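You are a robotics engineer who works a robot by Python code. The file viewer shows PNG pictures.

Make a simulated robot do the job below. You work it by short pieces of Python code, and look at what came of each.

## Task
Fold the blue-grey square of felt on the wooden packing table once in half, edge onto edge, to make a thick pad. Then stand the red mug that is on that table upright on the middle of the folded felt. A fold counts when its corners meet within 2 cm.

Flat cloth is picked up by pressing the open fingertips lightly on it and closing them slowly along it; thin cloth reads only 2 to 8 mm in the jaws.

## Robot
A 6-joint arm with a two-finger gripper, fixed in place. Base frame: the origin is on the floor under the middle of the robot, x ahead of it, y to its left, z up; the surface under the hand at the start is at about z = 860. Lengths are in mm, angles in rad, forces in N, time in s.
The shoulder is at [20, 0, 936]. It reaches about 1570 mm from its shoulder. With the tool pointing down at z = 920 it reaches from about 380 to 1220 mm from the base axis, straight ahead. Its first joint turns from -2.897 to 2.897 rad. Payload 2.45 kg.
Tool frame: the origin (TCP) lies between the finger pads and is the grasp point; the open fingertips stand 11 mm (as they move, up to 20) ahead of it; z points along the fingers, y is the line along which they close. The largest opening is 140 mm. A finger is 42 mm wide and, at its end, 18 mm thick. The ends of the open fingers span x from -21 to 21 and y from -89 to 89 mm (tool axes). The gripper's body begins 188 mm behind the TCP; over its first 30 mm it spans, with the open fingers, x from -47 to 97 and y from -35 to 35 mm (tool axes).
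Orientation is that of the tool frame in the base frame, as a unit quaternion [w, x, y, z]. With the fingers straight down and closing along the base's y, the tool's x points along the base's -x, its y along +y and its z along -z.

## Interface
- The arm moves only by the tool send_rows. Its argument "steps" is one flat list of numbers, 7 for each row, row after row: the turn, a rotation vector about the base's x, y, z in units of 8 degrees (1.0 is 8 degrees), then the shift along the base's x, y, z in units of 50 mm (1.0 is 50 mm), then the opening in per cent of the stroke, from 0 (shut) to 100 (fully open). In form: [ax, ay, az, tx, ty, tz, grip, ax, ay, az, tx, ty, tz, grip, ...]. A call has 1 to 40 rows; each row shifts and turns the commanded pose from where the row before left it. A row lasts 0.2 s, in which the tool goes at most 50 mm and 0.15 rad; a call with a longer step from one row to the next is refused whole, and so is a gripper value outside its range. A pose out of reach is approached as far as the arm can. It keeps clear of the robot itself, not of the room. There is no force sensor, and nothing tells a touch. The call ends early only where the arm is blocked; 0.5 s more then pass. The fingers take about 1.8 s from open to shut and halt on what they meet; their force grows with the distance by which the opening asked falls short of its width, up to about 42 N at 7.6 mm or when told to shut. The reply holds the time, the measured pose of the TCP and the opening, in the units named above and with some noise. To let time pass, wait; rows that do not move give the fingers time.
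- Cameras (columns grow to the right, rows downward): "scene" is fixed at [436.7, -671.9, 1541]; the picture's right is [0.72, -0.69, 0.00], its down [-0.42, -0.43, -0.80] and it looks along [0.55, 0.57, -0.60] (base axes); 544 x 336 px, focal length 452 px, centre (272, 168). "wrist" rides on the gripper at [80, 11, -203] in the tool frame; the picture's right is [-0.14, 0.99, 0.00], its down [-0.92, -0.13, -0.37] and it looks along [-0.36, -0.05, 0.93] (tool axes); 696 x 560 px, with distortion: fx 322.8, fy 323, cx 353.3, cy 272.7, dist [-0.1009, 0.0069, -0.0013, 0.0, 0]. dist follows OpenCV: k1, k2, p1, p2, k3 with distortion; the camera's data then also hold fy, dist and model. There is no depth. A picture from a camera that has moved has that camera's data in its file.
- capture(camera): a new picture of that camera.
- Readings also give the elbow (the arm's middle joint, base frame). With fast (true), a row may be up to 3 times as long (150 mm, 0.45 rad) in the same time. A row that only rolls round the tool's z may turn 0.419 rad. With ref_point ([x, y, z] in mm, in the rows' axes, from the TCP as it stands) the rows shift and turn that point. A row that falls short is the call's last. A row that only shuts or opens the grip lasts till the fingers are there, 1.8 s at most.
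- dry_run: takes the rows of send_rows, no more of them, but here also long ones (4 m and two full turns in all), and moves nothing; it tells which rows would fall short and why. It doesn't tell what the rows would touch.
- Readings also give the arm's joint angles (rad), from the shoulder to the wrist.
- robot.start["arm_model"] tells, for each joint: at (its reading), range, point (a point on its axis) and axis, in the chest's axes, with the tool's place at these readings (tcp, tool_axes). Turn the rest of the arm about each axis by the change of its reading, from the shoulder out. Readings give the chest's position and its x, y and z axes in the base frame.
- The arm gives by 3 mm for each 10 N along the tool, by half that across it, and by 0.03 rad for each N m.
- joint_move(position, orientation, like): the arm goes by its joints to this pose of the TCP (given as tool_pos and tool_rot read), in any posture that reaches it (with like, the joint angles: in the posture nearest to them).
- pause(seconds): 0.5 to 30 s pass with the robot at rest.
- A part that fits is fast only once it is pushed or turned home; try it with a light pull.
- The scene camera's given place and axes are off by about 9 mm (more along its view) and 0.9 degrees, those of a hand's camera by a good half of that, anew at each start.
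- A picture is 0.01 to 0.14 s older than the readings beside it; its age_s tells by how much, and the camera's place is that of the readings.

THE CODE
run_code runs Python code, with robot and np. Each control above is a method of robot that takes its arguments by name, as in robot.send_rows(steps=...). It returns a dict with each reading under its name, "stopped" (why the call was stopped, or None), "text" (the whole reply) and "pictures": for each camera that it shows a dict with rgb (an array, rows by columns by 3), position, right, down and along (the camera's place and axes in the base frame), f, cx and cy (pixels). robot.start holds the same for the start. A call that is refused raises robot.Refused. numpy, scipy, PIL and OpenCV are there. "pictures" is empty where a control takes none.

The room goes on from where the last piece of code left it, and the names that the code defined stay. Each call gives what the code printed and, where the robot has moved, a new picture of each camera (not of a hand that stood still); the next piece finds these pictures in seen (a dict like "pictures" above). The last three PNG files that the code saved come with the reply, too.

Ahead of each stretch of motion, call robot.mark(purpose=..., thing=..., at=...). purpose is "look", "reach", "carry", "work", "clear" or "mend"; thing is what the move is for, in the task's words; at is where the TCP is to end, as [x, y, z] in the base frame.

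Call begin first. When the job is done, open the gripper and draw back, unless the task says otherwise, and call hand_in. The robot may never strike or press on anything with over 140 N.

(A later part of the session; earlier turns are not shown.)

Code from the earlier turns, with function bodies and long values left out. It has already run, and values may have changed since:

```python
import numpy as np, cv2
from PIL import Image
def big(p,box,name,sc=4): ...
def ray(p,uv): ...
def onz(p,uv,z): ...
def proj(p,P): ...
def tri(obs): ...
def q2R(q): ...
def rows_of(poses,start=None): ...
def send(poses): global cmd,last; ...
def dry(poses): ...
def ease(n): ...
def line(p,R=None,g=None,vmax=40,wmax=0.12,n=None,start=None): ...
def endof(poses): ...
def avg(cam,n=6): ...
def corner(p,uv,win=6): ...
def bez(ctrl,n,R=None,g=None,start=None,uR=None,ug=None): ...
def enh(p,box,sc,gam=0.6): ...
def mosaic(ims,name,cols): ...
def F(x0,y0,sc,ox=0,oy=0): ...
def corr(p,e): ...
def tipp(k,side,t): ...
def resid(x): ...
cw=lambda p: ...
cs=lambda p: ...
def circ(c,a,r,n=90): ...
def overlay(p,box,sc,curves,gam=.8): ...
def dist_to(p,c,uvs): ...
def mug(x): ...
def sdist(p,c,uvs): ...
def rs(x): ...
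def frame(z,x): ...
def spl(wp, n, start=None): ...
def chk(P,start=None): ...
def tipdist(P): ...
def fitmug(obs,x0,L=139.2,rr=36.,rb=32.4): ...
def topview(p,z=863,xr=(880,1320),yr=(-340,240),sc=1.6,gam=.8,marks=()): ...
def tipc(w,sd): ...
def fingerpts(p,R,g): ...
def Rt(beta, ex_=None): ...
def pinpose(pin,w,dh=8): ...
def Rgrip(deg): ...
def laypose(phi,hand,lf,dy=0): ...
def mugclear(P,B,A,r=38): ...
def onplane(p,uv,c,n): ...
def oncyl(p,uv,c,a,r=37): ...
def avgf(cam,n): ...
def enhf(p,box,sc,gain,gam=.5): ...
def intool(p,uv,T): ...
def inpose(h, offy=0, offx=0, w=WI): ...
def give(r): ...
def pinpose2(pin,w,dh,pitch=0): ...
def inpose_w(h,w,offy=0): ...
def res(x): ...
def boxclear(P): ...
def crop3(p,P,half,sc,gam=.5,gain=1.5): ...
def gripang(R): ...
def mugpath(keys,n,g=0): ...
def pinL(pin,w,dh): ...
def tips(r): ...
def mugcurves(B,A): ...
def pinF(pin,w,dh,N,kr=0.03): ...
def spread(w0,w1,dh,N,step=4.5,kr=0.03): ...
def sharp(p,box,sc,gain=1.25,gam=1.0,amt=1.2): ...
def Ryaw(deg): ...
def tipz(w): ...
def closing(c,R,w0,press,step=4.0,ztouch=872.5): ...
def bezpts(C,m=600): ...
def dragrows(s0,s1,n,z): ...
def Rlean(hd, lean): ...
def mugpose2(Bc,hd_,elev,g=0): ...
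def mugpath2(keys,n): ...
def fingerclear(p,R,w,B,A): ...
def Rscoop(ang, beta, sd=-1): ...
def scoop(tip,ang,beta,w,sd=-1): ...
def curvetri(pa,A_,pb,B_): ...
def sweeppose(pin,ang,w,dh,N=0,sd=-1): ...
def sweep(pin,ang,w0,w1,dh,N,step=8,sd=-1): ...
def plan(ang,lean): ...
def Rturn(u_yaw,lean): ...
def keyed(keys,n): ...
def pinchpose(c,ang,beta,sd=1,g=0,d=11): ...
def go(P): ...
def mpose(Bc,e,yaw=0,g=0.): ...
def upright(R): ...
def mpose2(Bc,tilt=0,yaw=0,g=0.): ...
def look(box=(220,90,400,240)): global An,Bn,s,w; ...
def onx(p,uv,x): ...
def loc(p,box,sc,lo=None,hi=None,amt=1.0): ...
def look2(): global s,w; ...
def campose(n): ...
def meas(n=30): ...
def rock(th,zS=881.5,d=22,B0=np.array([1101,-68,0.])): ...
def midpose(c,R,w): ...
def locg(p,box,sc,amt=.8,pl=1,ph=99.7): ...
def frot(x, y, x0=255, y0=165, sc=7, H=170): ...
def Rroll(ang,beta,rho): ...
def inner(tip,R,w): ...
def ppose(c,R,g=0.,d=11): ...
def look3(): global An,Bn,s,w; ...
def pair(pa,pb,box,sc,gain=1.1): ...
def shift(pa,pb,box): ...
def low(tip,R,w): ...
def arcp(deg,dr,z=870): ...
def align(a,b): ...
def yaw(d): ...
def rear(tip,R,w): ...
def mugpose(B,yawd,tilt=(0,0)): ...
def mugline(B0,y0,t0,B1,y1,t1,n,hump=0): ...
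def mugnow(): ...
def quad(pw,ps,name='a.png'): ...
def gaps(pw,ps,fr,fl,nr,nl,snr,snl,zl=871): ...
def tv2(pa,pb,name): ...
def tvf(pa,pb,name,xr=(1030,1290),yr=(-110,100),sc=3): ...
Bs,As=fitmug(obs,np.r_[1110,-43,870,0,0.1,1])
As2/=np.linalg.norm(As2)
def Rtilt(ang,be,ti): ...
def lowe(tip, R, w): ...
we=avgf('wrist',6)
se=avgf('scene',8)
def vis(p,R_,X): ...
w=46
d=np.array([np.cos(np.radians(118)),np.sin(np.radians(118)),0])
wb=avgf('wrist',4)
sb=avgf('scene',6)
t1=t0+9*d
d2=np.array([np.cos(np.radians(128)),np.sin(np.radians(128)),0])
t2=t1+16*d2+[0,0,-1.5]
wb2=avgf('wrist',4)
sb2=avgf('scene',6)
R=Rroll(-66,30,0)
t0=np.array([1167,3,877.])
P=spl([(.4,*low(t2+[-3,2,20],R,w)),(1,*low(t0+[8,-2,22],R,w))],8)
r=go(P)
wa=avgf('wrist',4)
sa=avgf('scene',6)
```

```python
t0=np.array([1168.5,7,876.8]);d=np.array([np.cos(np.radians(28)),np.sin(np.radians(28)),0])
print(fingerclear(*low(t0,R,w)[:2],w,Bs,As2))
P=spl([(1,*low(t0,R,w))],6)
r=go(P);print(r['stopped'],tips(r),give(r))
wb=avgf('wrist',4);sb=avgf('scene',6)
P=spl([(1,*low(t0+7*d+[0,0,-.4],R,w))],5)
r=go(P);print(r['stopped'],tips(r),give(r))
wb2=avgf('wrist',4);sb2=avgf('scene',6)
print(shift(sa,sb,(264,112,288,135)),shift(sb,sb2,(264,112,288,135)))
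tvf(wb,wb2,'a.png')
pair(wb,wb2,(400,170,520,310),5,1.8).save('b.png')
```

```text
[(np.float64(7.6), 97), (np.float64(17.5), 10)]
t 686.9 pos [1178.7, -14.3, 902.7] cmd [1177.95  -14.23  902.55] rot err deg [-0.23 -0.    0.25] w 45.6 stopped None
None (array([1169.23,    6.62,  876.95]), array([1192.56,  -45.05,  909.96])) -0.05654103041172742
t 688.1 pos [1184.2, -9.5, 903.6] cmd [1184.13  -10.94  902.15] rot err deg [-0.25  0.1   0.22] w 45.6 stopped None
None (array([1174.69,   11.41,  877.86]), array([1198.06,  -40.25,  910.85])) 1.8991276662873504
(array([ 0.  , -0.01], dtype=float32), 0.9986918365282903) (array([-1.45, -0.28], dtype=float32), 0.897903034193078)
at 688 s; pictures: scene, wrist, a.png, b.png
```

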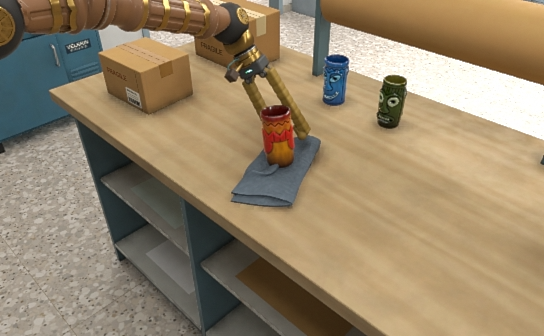

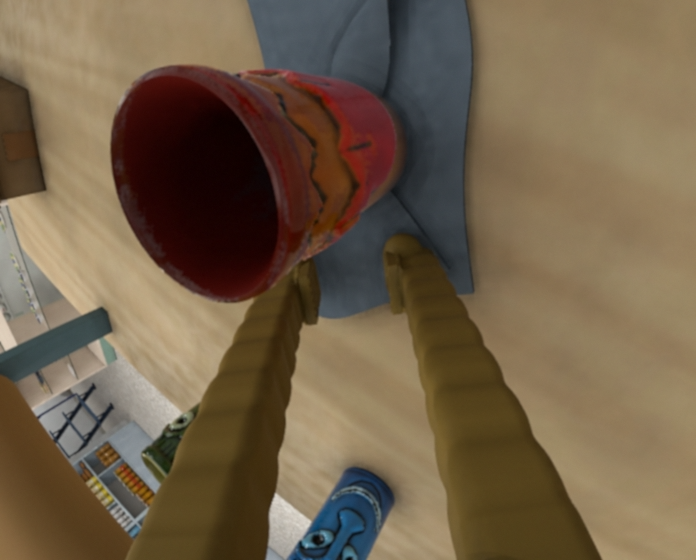

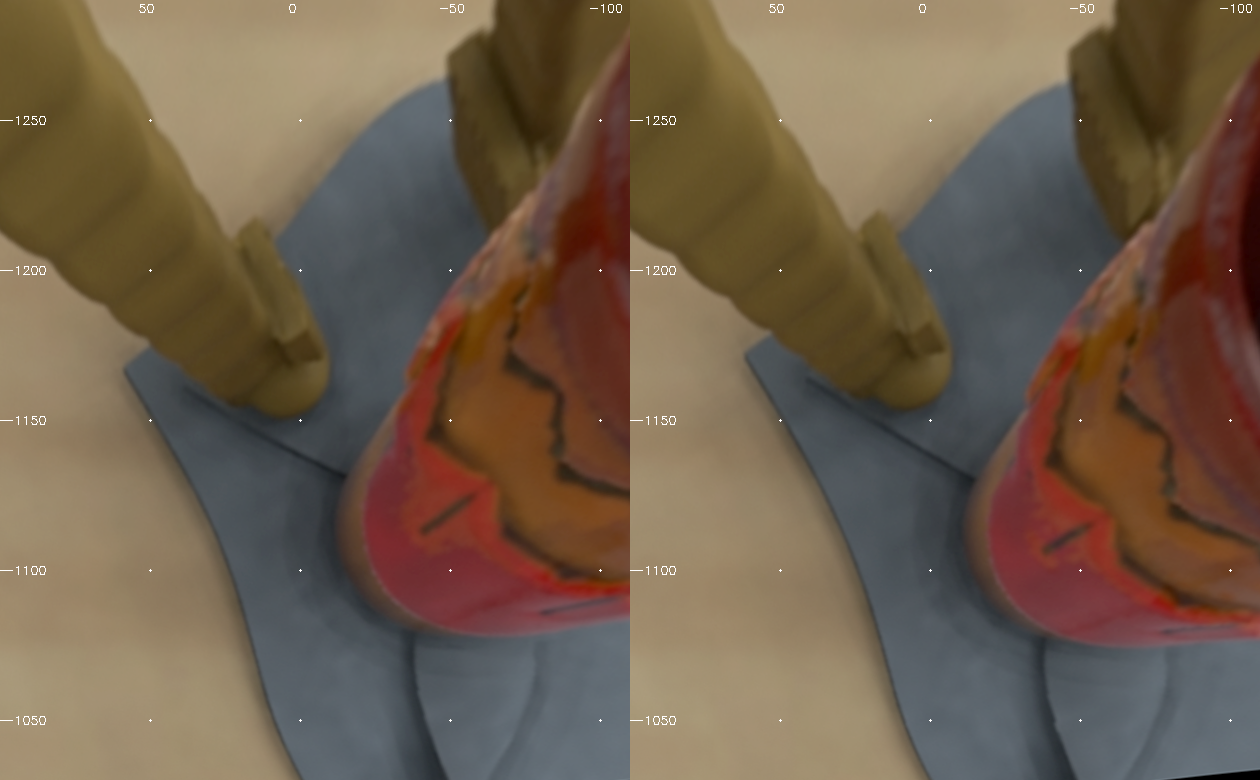

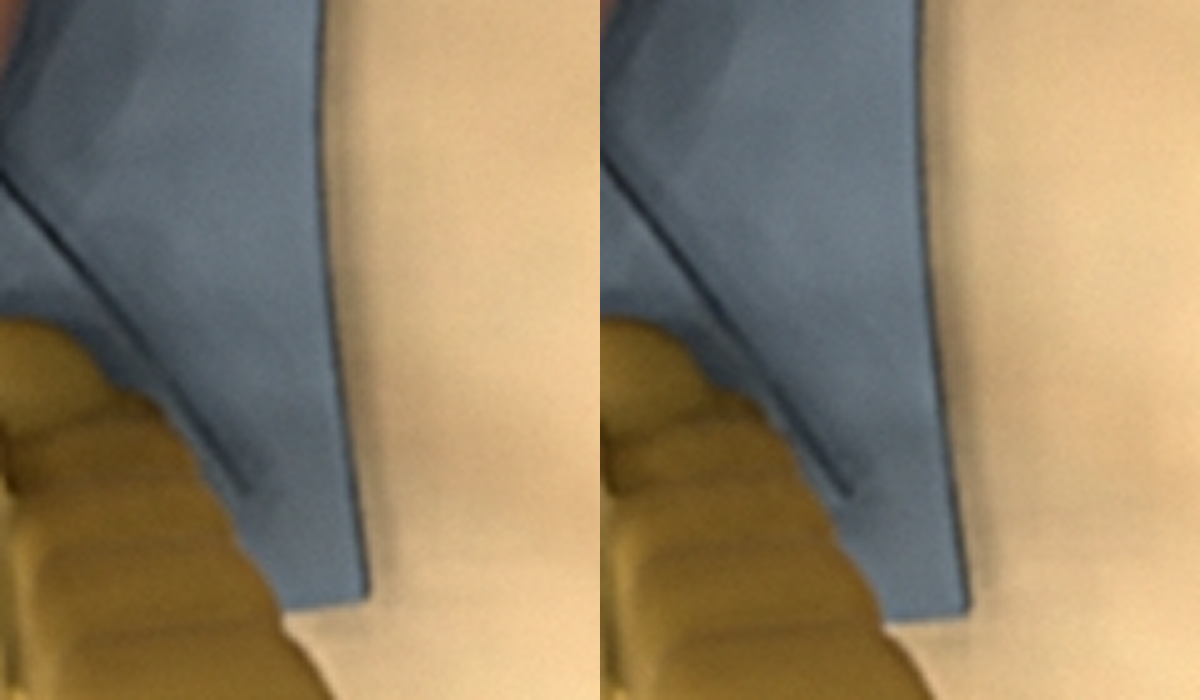

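```python
R2=Rroll(-72,28,0);tH=np.array([1140,84,912.])
robot.mark(purpose='clear',thing='top layer of the felt',at=list(map(float,low(tH,R2,30)[0])))
P=spl([(.2,*low(t0+2*d+[0,-2,0],R,w)),(.42,*low(t0+3*d+[1,2,16],R,w)),(.68,*low([1170,50,908],R,42)),(1,*low(tH,R2,30))],16);chk(P)
As3=As2+np.array([-.01,.02,0]);As3/=np.linalg.norm(As3)
print([float(min(c[0] for c in fingerclear(p,R_,g*1.4,Bs,As3))) for p,R_,g in P])
r=go(P);print(r['stopped'],tips(r))
wf=avgf('wrist',6);sf=avgf('scene',8)
print(shift(sa,sf,(264,112,288,135)))
tvf(wa,wf,'a.png')
pair(sa,sf,(225,100,335,210),6).save('c.png')
```

```text
rows 16 max mm 12.9 max rad 0.032
[13.5, 11.0, 9.3, 9.7, 10.7, 11.8, 13.0, 16.0, 19.3, 23.6, 27.0, 27.1, 26.4, 27.1, 29.1, 30.2]
t 691.8 pos [1145.6, 67.3, 932.4] cmd [1145.23   67.91  933.43] rot err deg [-0.01 -0.04  0.39] w 30.5 stopped None
None (array([1140.21,   83.56,  910.85]), array([1154.26,   41.26,  934.58]))
(array([-3.39, -0.46], dtype=float32), 0.890986986751286)
at 692 s; pictures: scene, wrist, a.png, c.png
```

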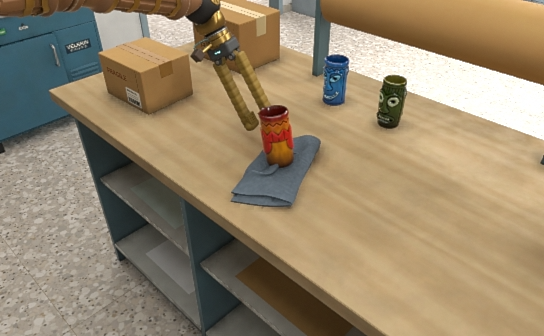

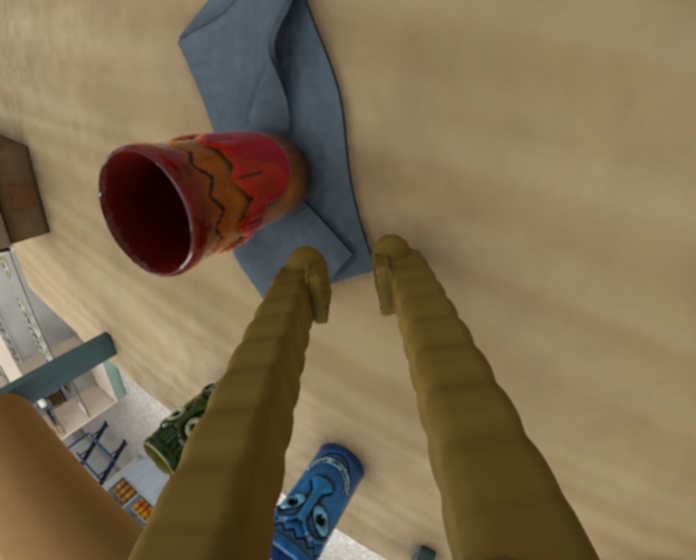

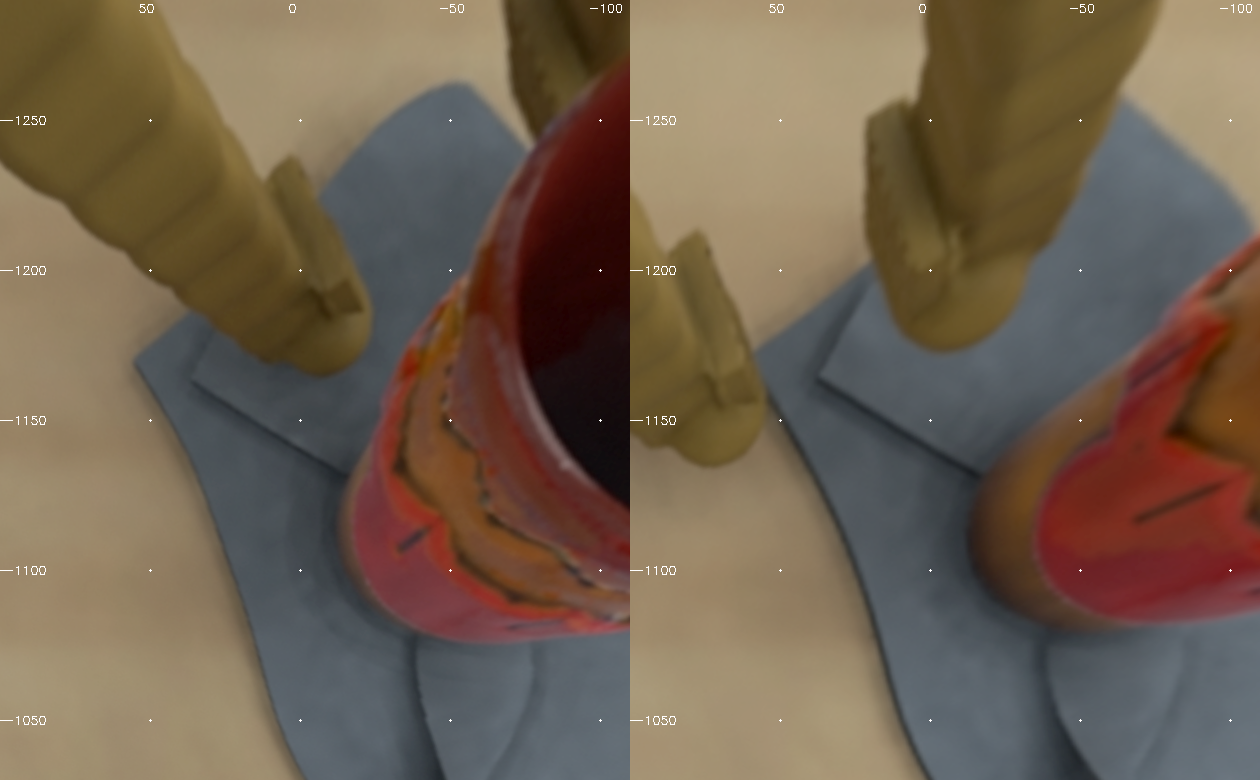

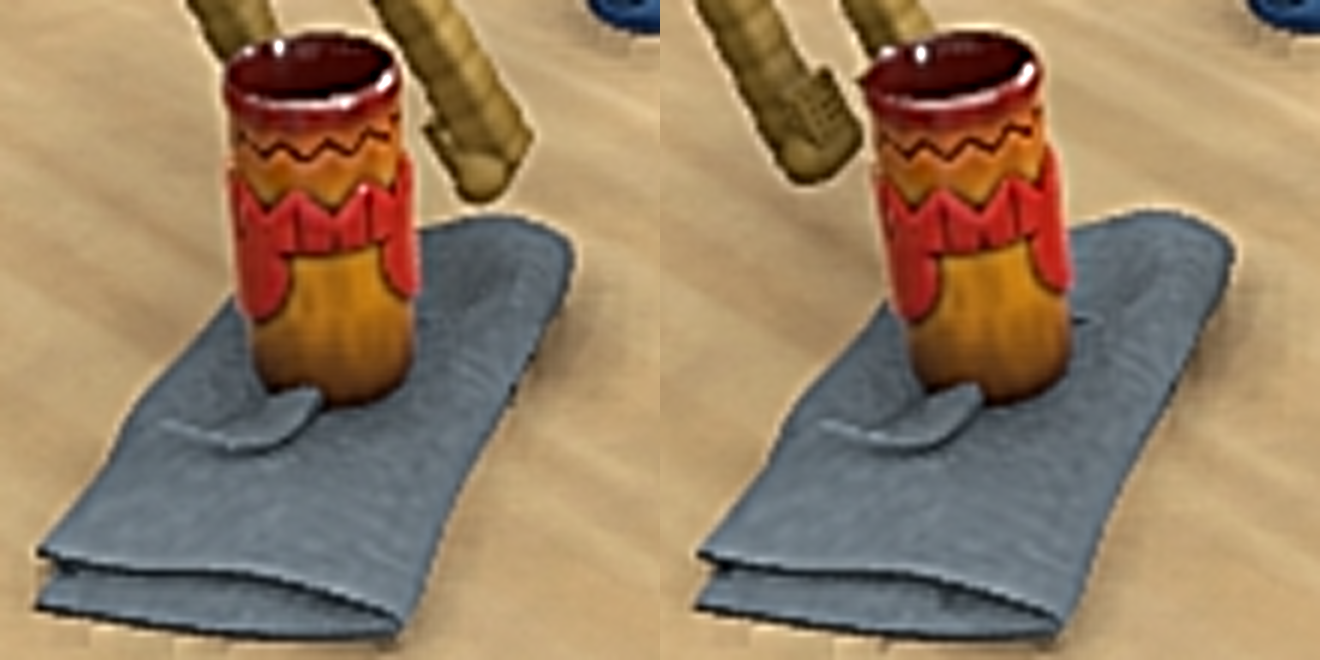

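```python
sharp(sf,(248,98,298,174),12,1.3).save('a.png')
sharp(wf,(90,120,320,290),5,1.6).save('b.png')
loc(wf,(300,200,400,300),9).save('c.png')
```

```text
at 692 s; pictures: a.png, b.png, c.png
```

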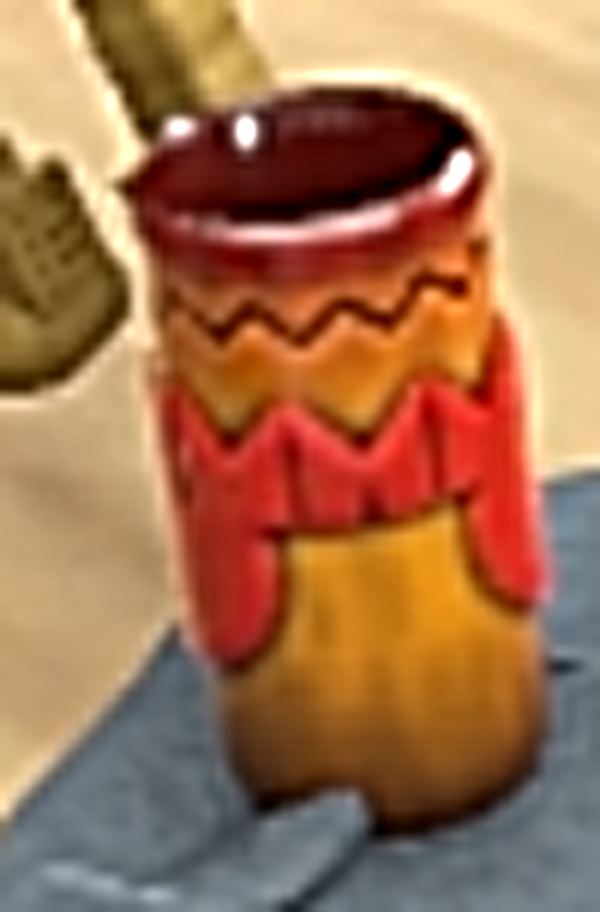

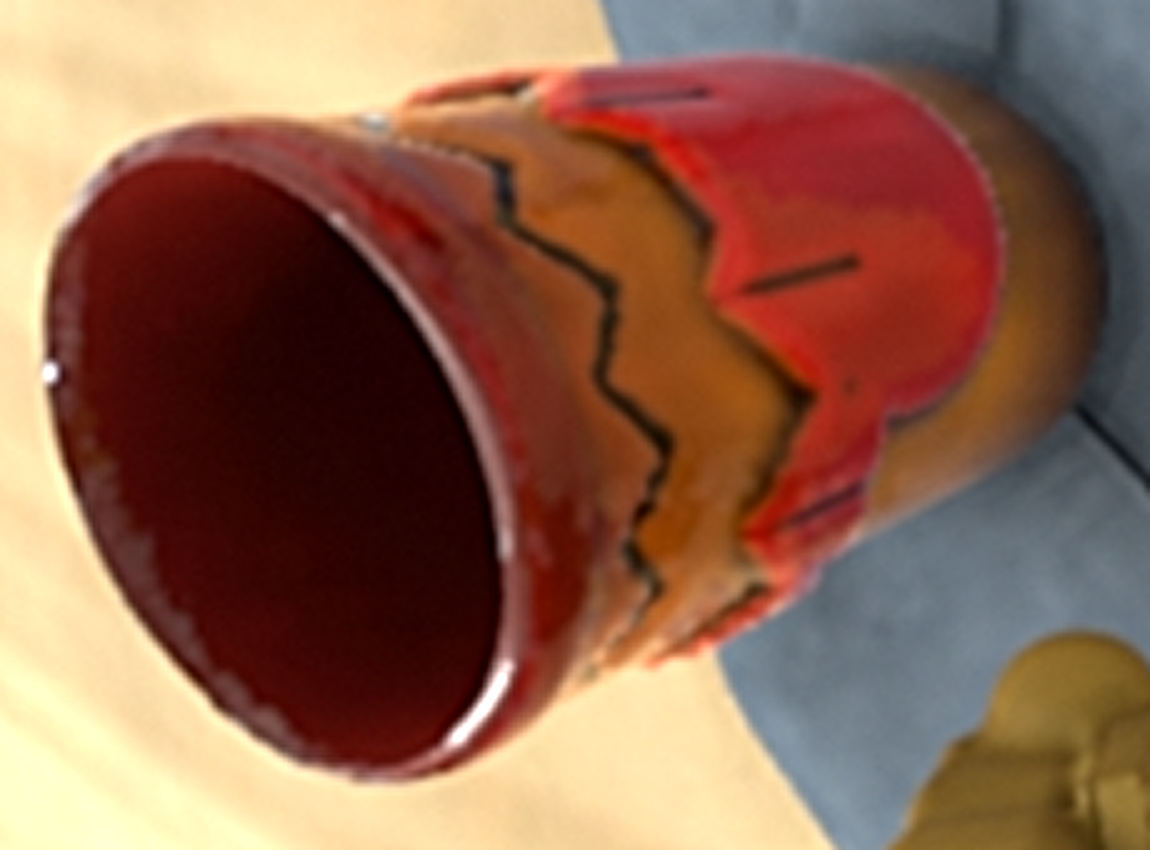

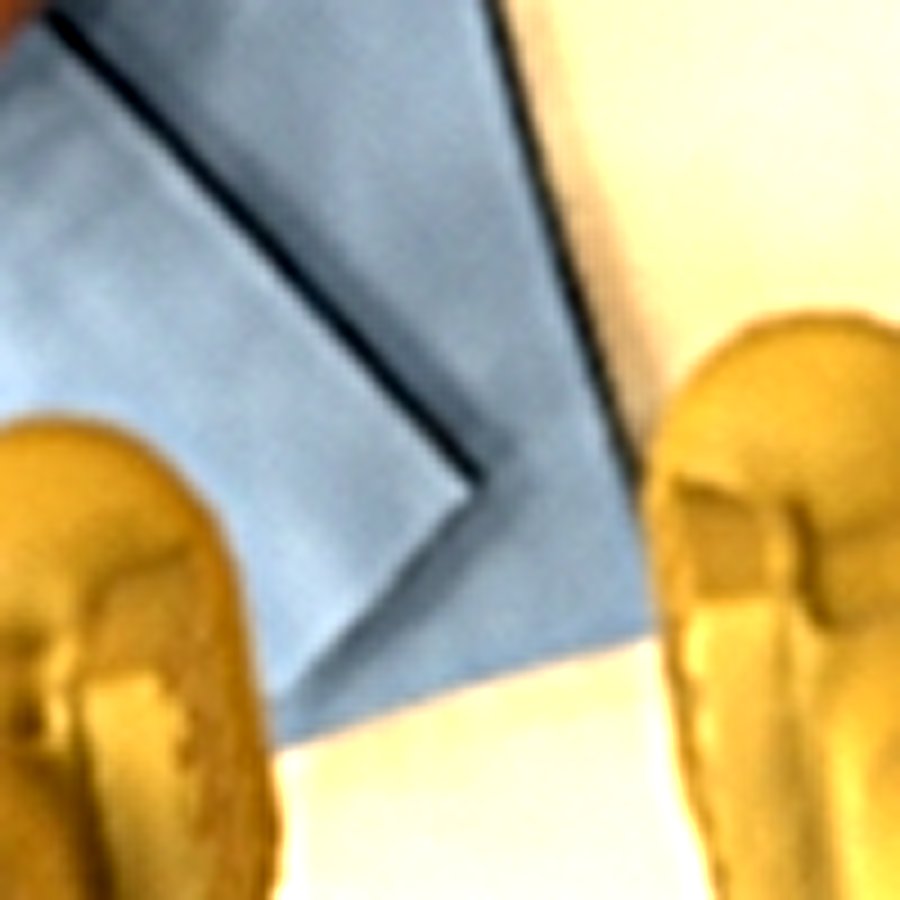

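```python
S=cs(sf);W=cw(wf);f1=F(248,98,12);f2=F(90,120,5);f=F(300,200,9)
obs=[(S,'rim',[f1(*u) for u in [(133,205),(165,150),(270,95),(350,84),(440,100),(488,155)]],1.5),
(S,'base',[f1(*u) for u in [(410,836),(475,818),(525,780)]],1),
(W,'rim',[f2(*u) for u in [(110,165),(50,270),(50,400),(110,560),(220,705),(350,775)]],1),
(W,'base',[f2(*u) for u in [(1020,100),(1080,175),(1108,270),(1090,380)]],1)]
Bs,As=fitmug(obs,np.r_[1110,-43,870,0,0.15,1]);print(np.degrees(np.arcsin(As[:2])).round(1))
print('FR~',onz(W,f(680,628),864).round(1),'FL',[onz(W,f(482,484),z).round(1).tolist() for z in(871,875)],onz(W,f(50,15),870).round(1))
print([onz(W,f(*uv),864).round(1).tolist() for uv in [(635,490),(570,290),(490,0)]])
for ang,be,w_ in[(-40,34,4),(-50,34,4),(-60,34,4)]:
    R_=Rroll(ang,be,0)
    for t in([1150,42,872],[1135,27,872]): print(ang,fingerclear(*low(t,R_,w_)[:2],w_,Bs,As),(low(t,R_,w_)[0]+R_.apply(tipc(w_,-1))).round())
```

```text
base [1111.39  -43.86  871.46] axis [-0.013, 0.146, 0.989] elev 81.6 rin 31.5 [-0.    0.79 -1.39 -0.03  0.2  -0.44 -0.4  -0.24 -0.14 -0.31 -0.98  0.55
  0.85 -0.02  0.16 -0.58  0.69 -0.32 -0.33  0.86  0.  ]
[-0.8  8.4]
FR~ [1172.7   60.2  864. ] FL [[1161.6, 39.9, 871.0], [1159.5, 41.7, 875.0]] [1130.   -14.3  870. ]
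[[1160.2, 52.8, 864.0], [1142.6, 42.6, 864.0], [1117.7, 29.7, 864.0]]
-40 [(np.float64(26.8), 49), (np.float64(35.8), 11)] [1165.   29.  885.]
-40 [(np.float64(7.2), 47), (np.float64(17.2), 9)] [1150.   14.  885.]
-50 [(np.float64(26.5), 36), (np.float64(36.6), 12)] [1163.   27.  885.]
-50 [(np.float64(6.2), 20), (np.float64(18.2), 10)] [1148.   12.  885.]
-60 [(np.float64(24.3), 22), (np.float64(37.7), 12)] [1160.   25.  885.]
-60 [(np.float64(4.0), 20), (np.float64(19.5), 10)] [1145.   10.  885.]
at 692 s; pictures: none, as the robot has not moved
```

```python
R=Rroll(-44,34,0);w=4
t0=np.array([1150,42,872.]);d=np.array([np.cos(np.radians(216)),np.sin(np.radians(216)),0])
print(fingerclear(*low(t0+20*d,R,w)[:2],w,Bs,As))
robot.mark(purpose='work',thing='lower far corner of the felt',at=list(map(float,low(t0+20*d,R,w)[0])))
P=spl([(.7,*low(t0+[0,8,16],R,w)),(1,*low(t0+[0,0,.6],R,w))],11);chk(P)
print(min(min(c[0] for c in fingerclear(p,R_,g*1.4,Bs,As)) for p,R_,g in P))
r=go(P);print(r['stopped'],tips(r),give(r))
wa=avgf('wrist',4);sa=avgf('scene',6)
assert r['stopped'] is None and tips(r)[0][2]>870.3
P=spl([(.2,*low(t0+[0,0,-.3],R,w)),(1,*low(t0+19*d+[0,0,-.3],R,w))],10);chk(P)
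r=go(P);print(r['stopped'],tips(r),give(r))
wb=avgf('wrist',4);sb=avgf('scene',6)
print(shift(sa,sb,(262,112,286,135)))
tvf(wa,wb,'a.png')
pair(sa,sb,(225,100,335,210),6).save('c.png')
```

```text
[(np.float64(9.6), 34), (np.float64(20.3), 10)]
rows 11 max mm 6.7 max rad 0.096
26.6
t 694.3 pos [1151.3, 38.7, 888.7] cmd [1152.84   39.26  888.21] rot err deg [-0.16 -0.26  0.12] w 4.4 stopped None
None (array([1148.41,   41.5 ,  872.95]), array([1162.93,   27.52,  886.7 ])) 0.8046615363555195
rows 10 max mm 3.5 max rad 0.0
t 696.8 pos [1138.7, 28.3, 888.3] cmd [1137.47   28.09  887.31] rot err deg [-0.07 -0.19  0.23] w 3.8 stopped None
None (array([1135.96,   30.95,  872.74]), array([1150.17,   17.32,  886.11])) 0.4027134201555693
(array([0.99, 0.28], dtype=float32), 0.9028958414901277)
at 697 s; pictures: scene, wrist, a.png, c.png
```

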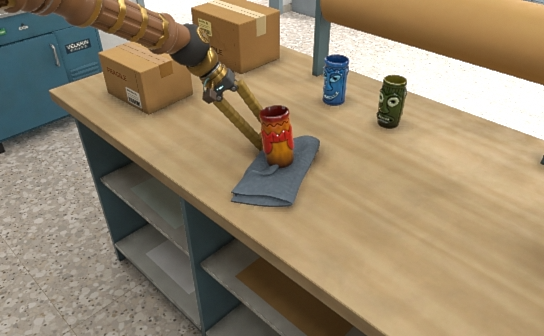

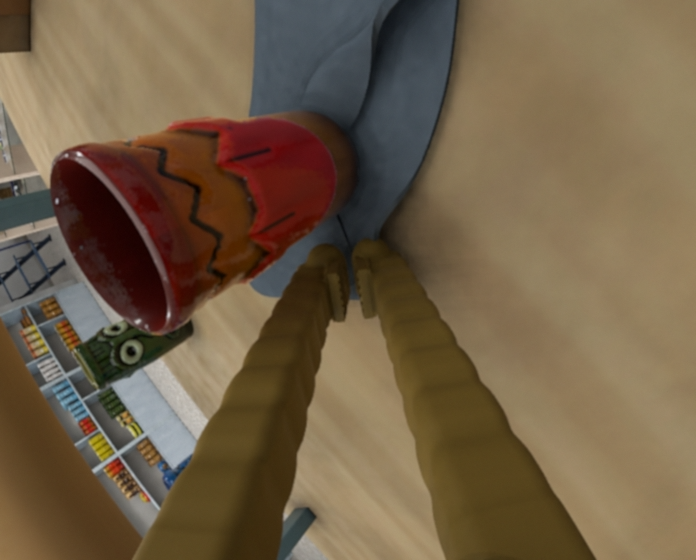

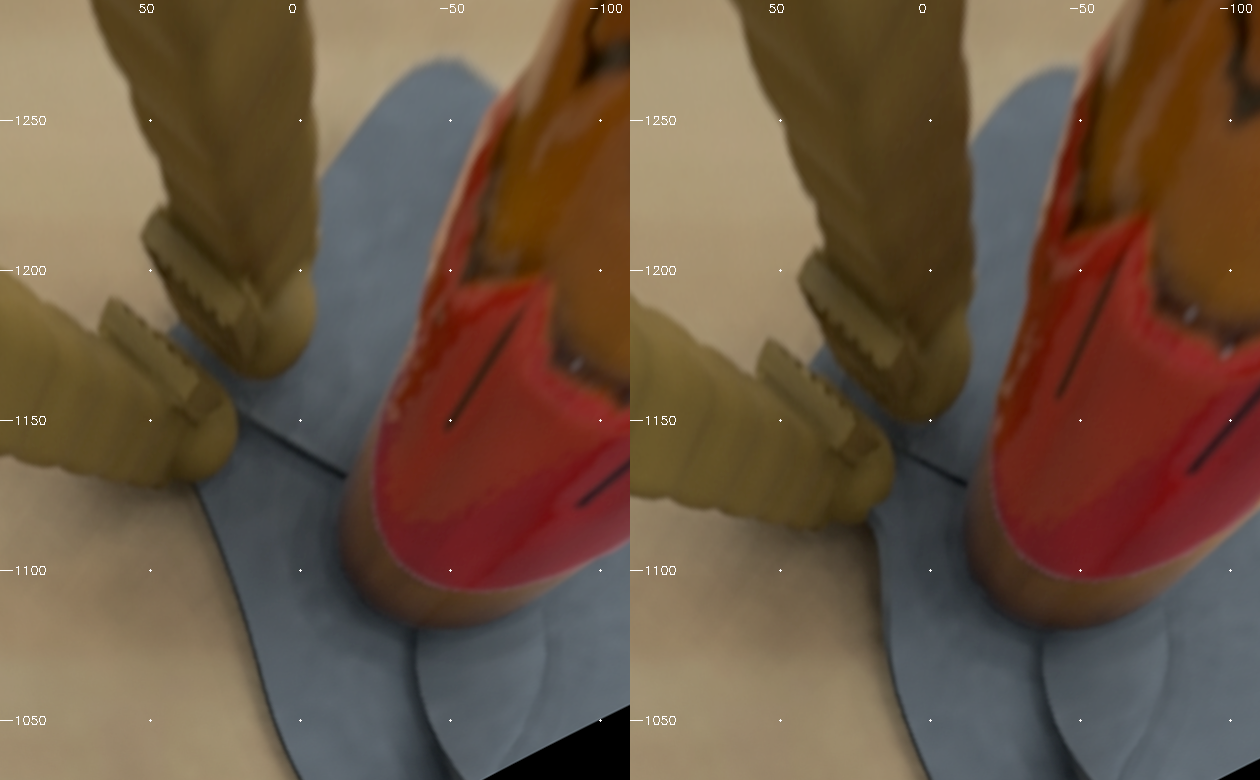

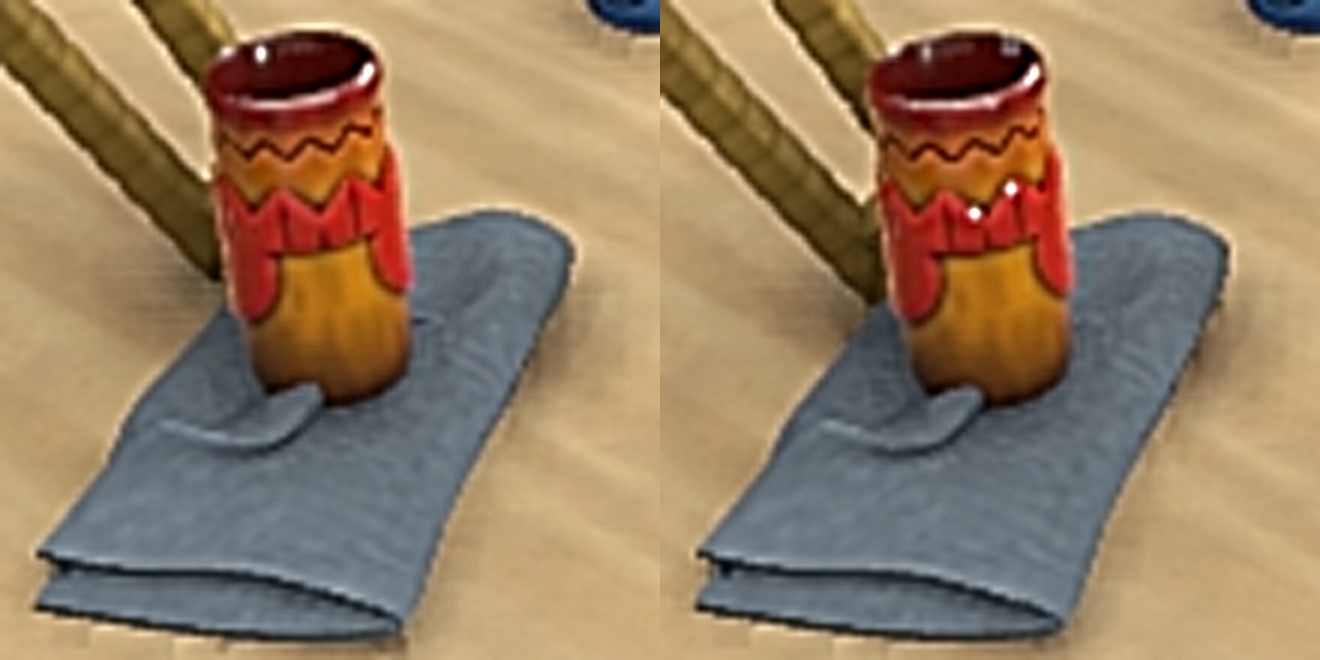

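```python
t2=t0+19*d
R2=Rroll(-62,32,0);tH=np.array([1118,92,914.])
robot.mark(purpose='clear',thing='lower far corner of the felt',at=list(map(float,low(tH,R2,40)[0])))
P=spl([(.36,*low(t2+[1,6,13],R,w)),(1,*low(tH,R2,40))],11);chk(P)
print(min(min(c[0] for c in fingerclear(p,R_,g*1.4,Bs,As)) for p,R_,g in P))
r=go(P);print(r['stopped'],tips(r))
wg2=avgf('wrist',6);sg2=avgf('scene',8)
print(shift(sa,sg2,(262,112,286,135)))
tvf(wf,wg2,'a.png',xr=(980,1290))
loc(wg2,(290,200,390,300),9).save('b.png')
```

```text
rows 11 max mm 11.0 max rad 0.067
10.8
t 700.1 pos [1127.4, 73.4, 936.4] cmd [1127.25   74.6   939.08] rot err deg [ 0.28 -0.08  0.48] w 39.4 stopped None
None (array([1118.17,   90.61,  911.53]), array([1142.14,   46.18,  942.83]))
(array([1.59, 0.38], dtype=float32), 0.9196110734229594)
at 700 s; pictures: scene, wrist, a.png, b.png
```

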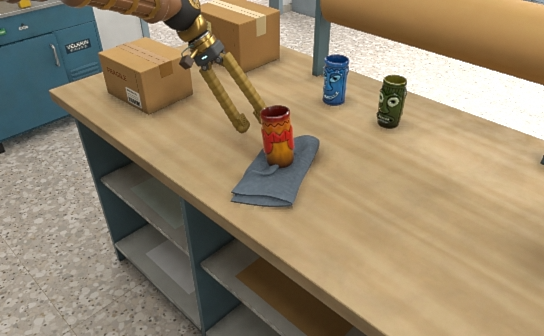

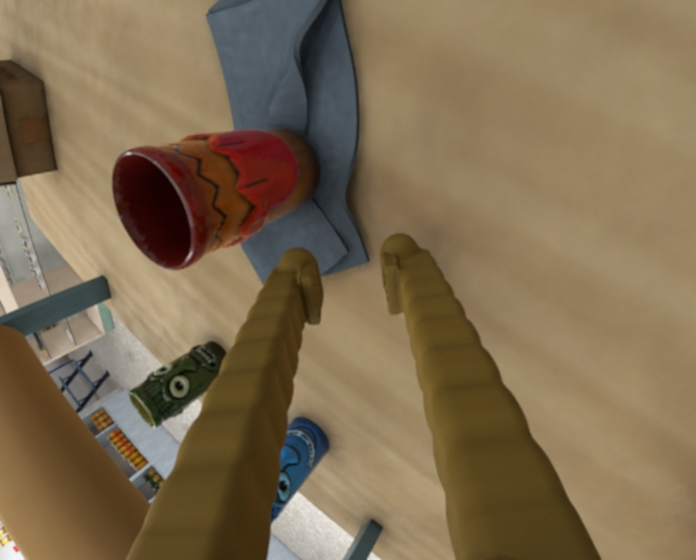

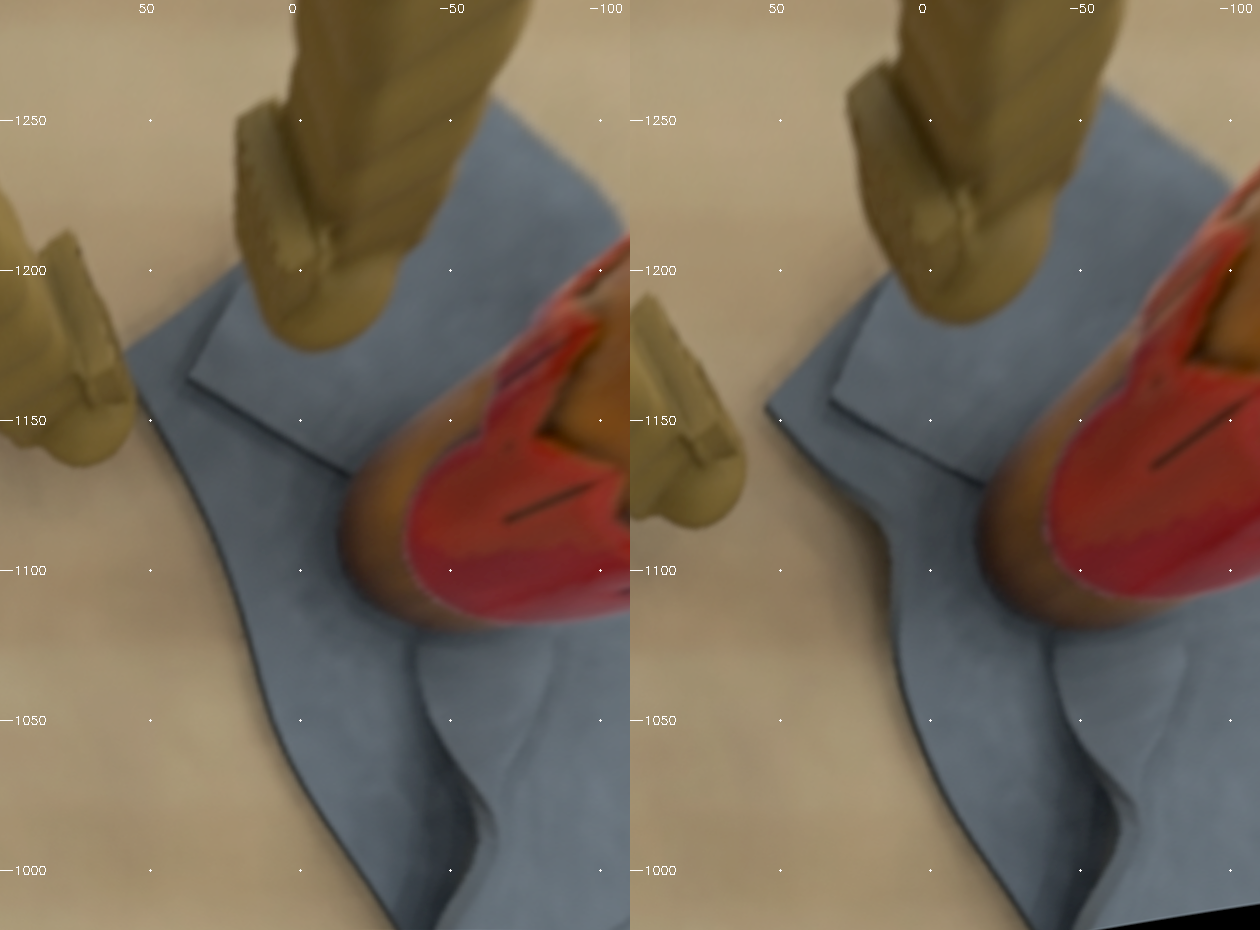

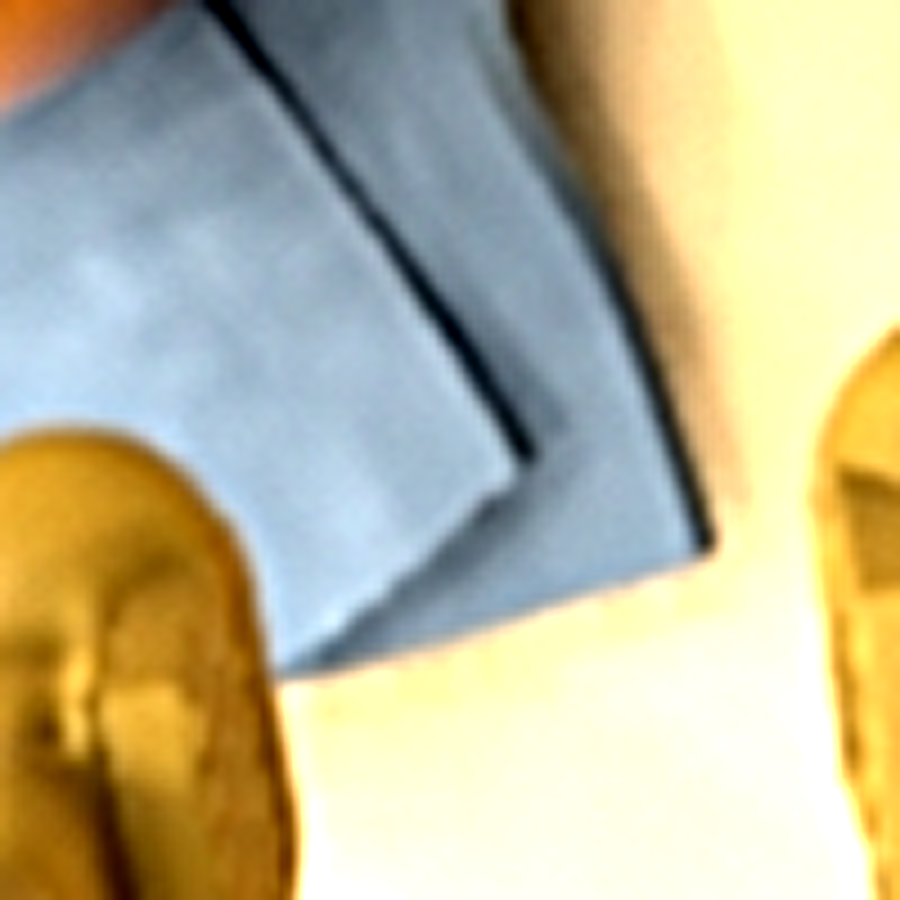

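```python
wh0=avgf('wrist',8);sh0=avgf('scene',12)
Image.fromarray(wh0['rgb']).resize((1392,1120),Image.LANCZOS).save('a.png')
sharp(sh0,(200,80,400,220),6).save('b.png')
loc(wh0,(290,200,390,300),9).save('c.png')
print(last['tool_pos'],last['width'],tips(last))
```

```text
[1127.4, 73.4, 936.4] 39.4 (array([1118.17,   90.61,  911.53]), array([1142.14,   46.18,  942.83]))
at 700 s; pictures: a.png, b.png, c.png
```

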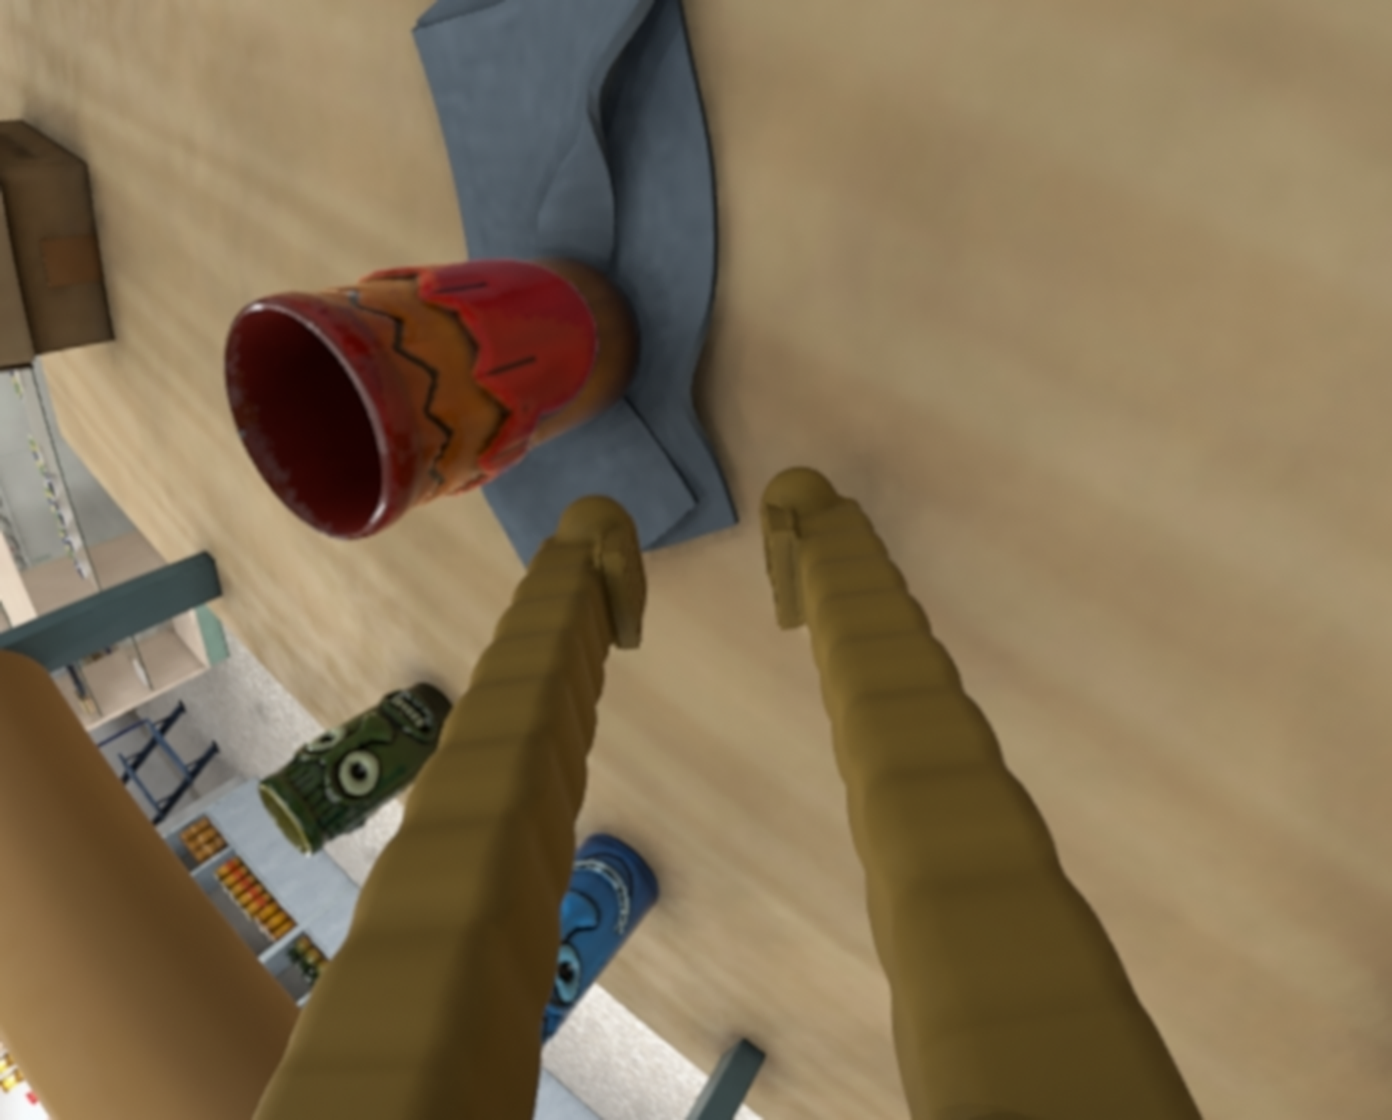

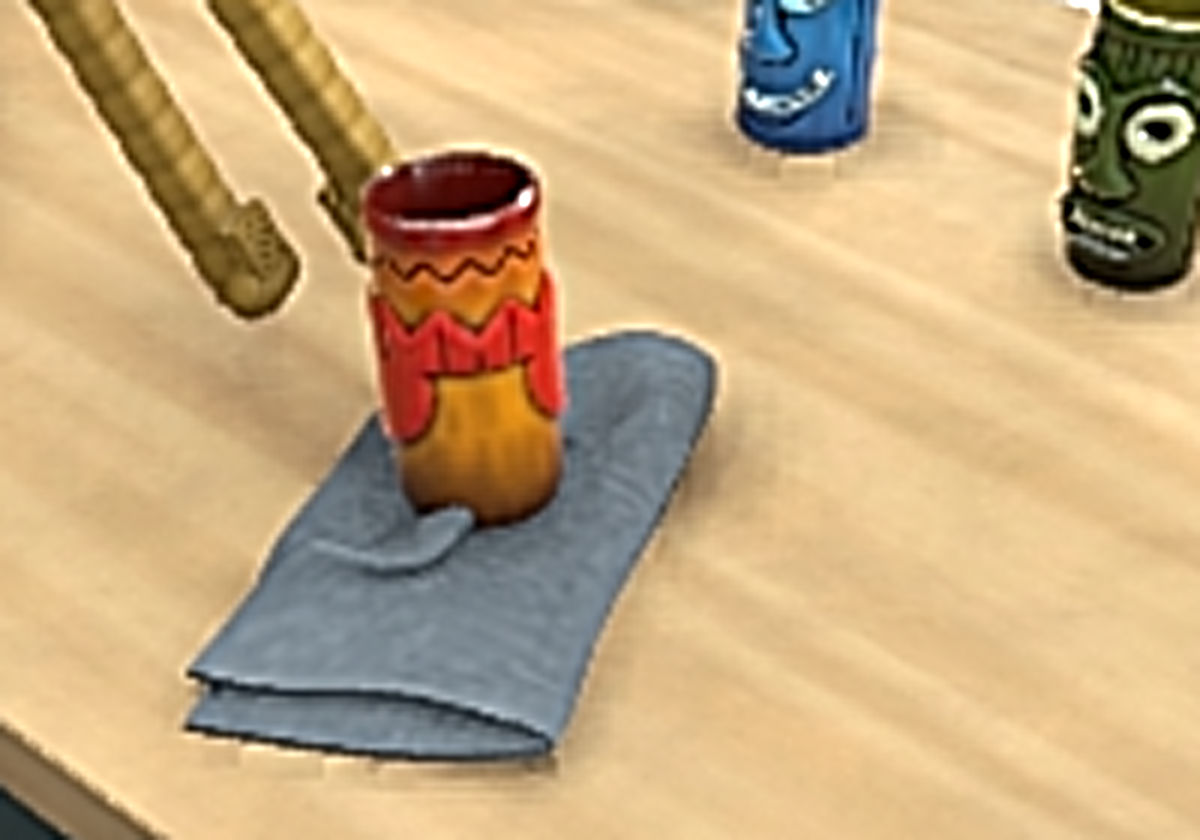

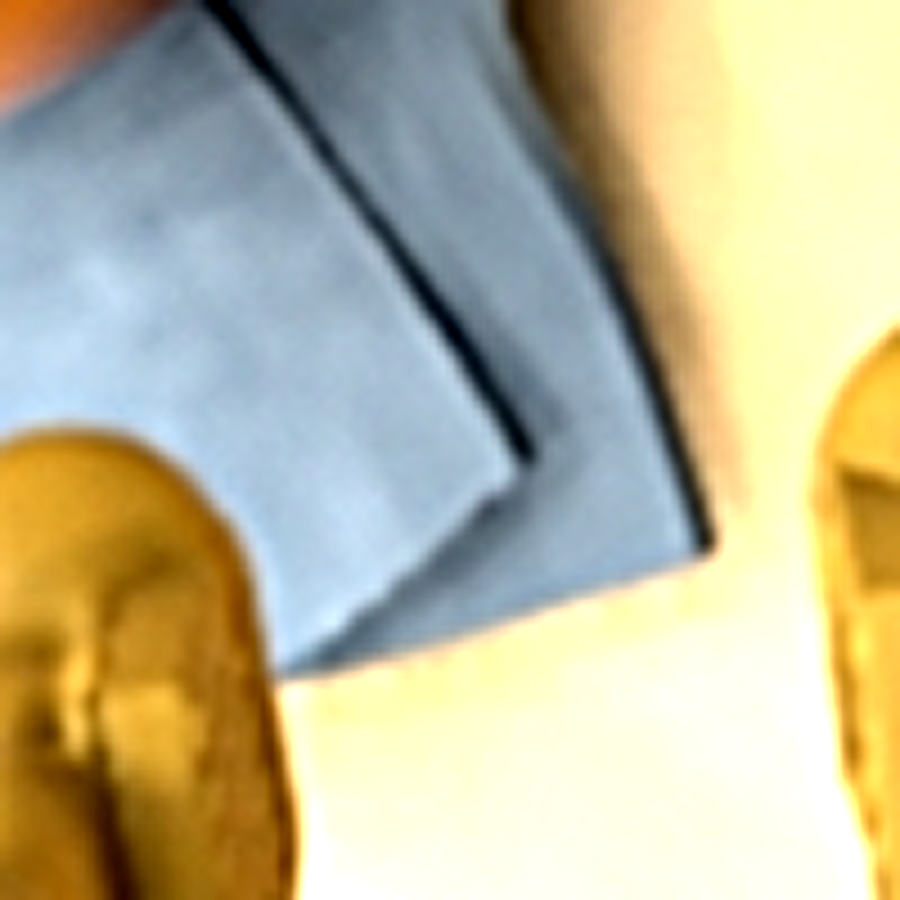

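```python
f=F(290,200,9);W_=cw(wh0)
for z in (863,864.5,866): print('FR',onz(W_,f(712,552),z).round(1))
for z in (866,869,872,875): print('FL',onz(W_,f(530,465),z).round(1))
print(W_['position'])
topview(W_,z=866,xr=(950,1300),yr=(-200,120),sc=3).save('a.png')
topview(cs(sh0),z=866,xr=(880,1300),yr=(-220,120),sc=2.6).save('b.png')
```

```text
FR [1157.1   54.1  863. ]
FR [1156.2   54.6  864.5]
FR [1155.2   55.1  866. ]
FL [1157.7   33.4  866. ]
FL [1155.7   34.7  869. ]
FL [1153.7   36.   872. ]
FL [1151.7   37.3  875. ]
[1002.28  133.83 1098.42]
at 700 s; pictures: a.png, b.png
```

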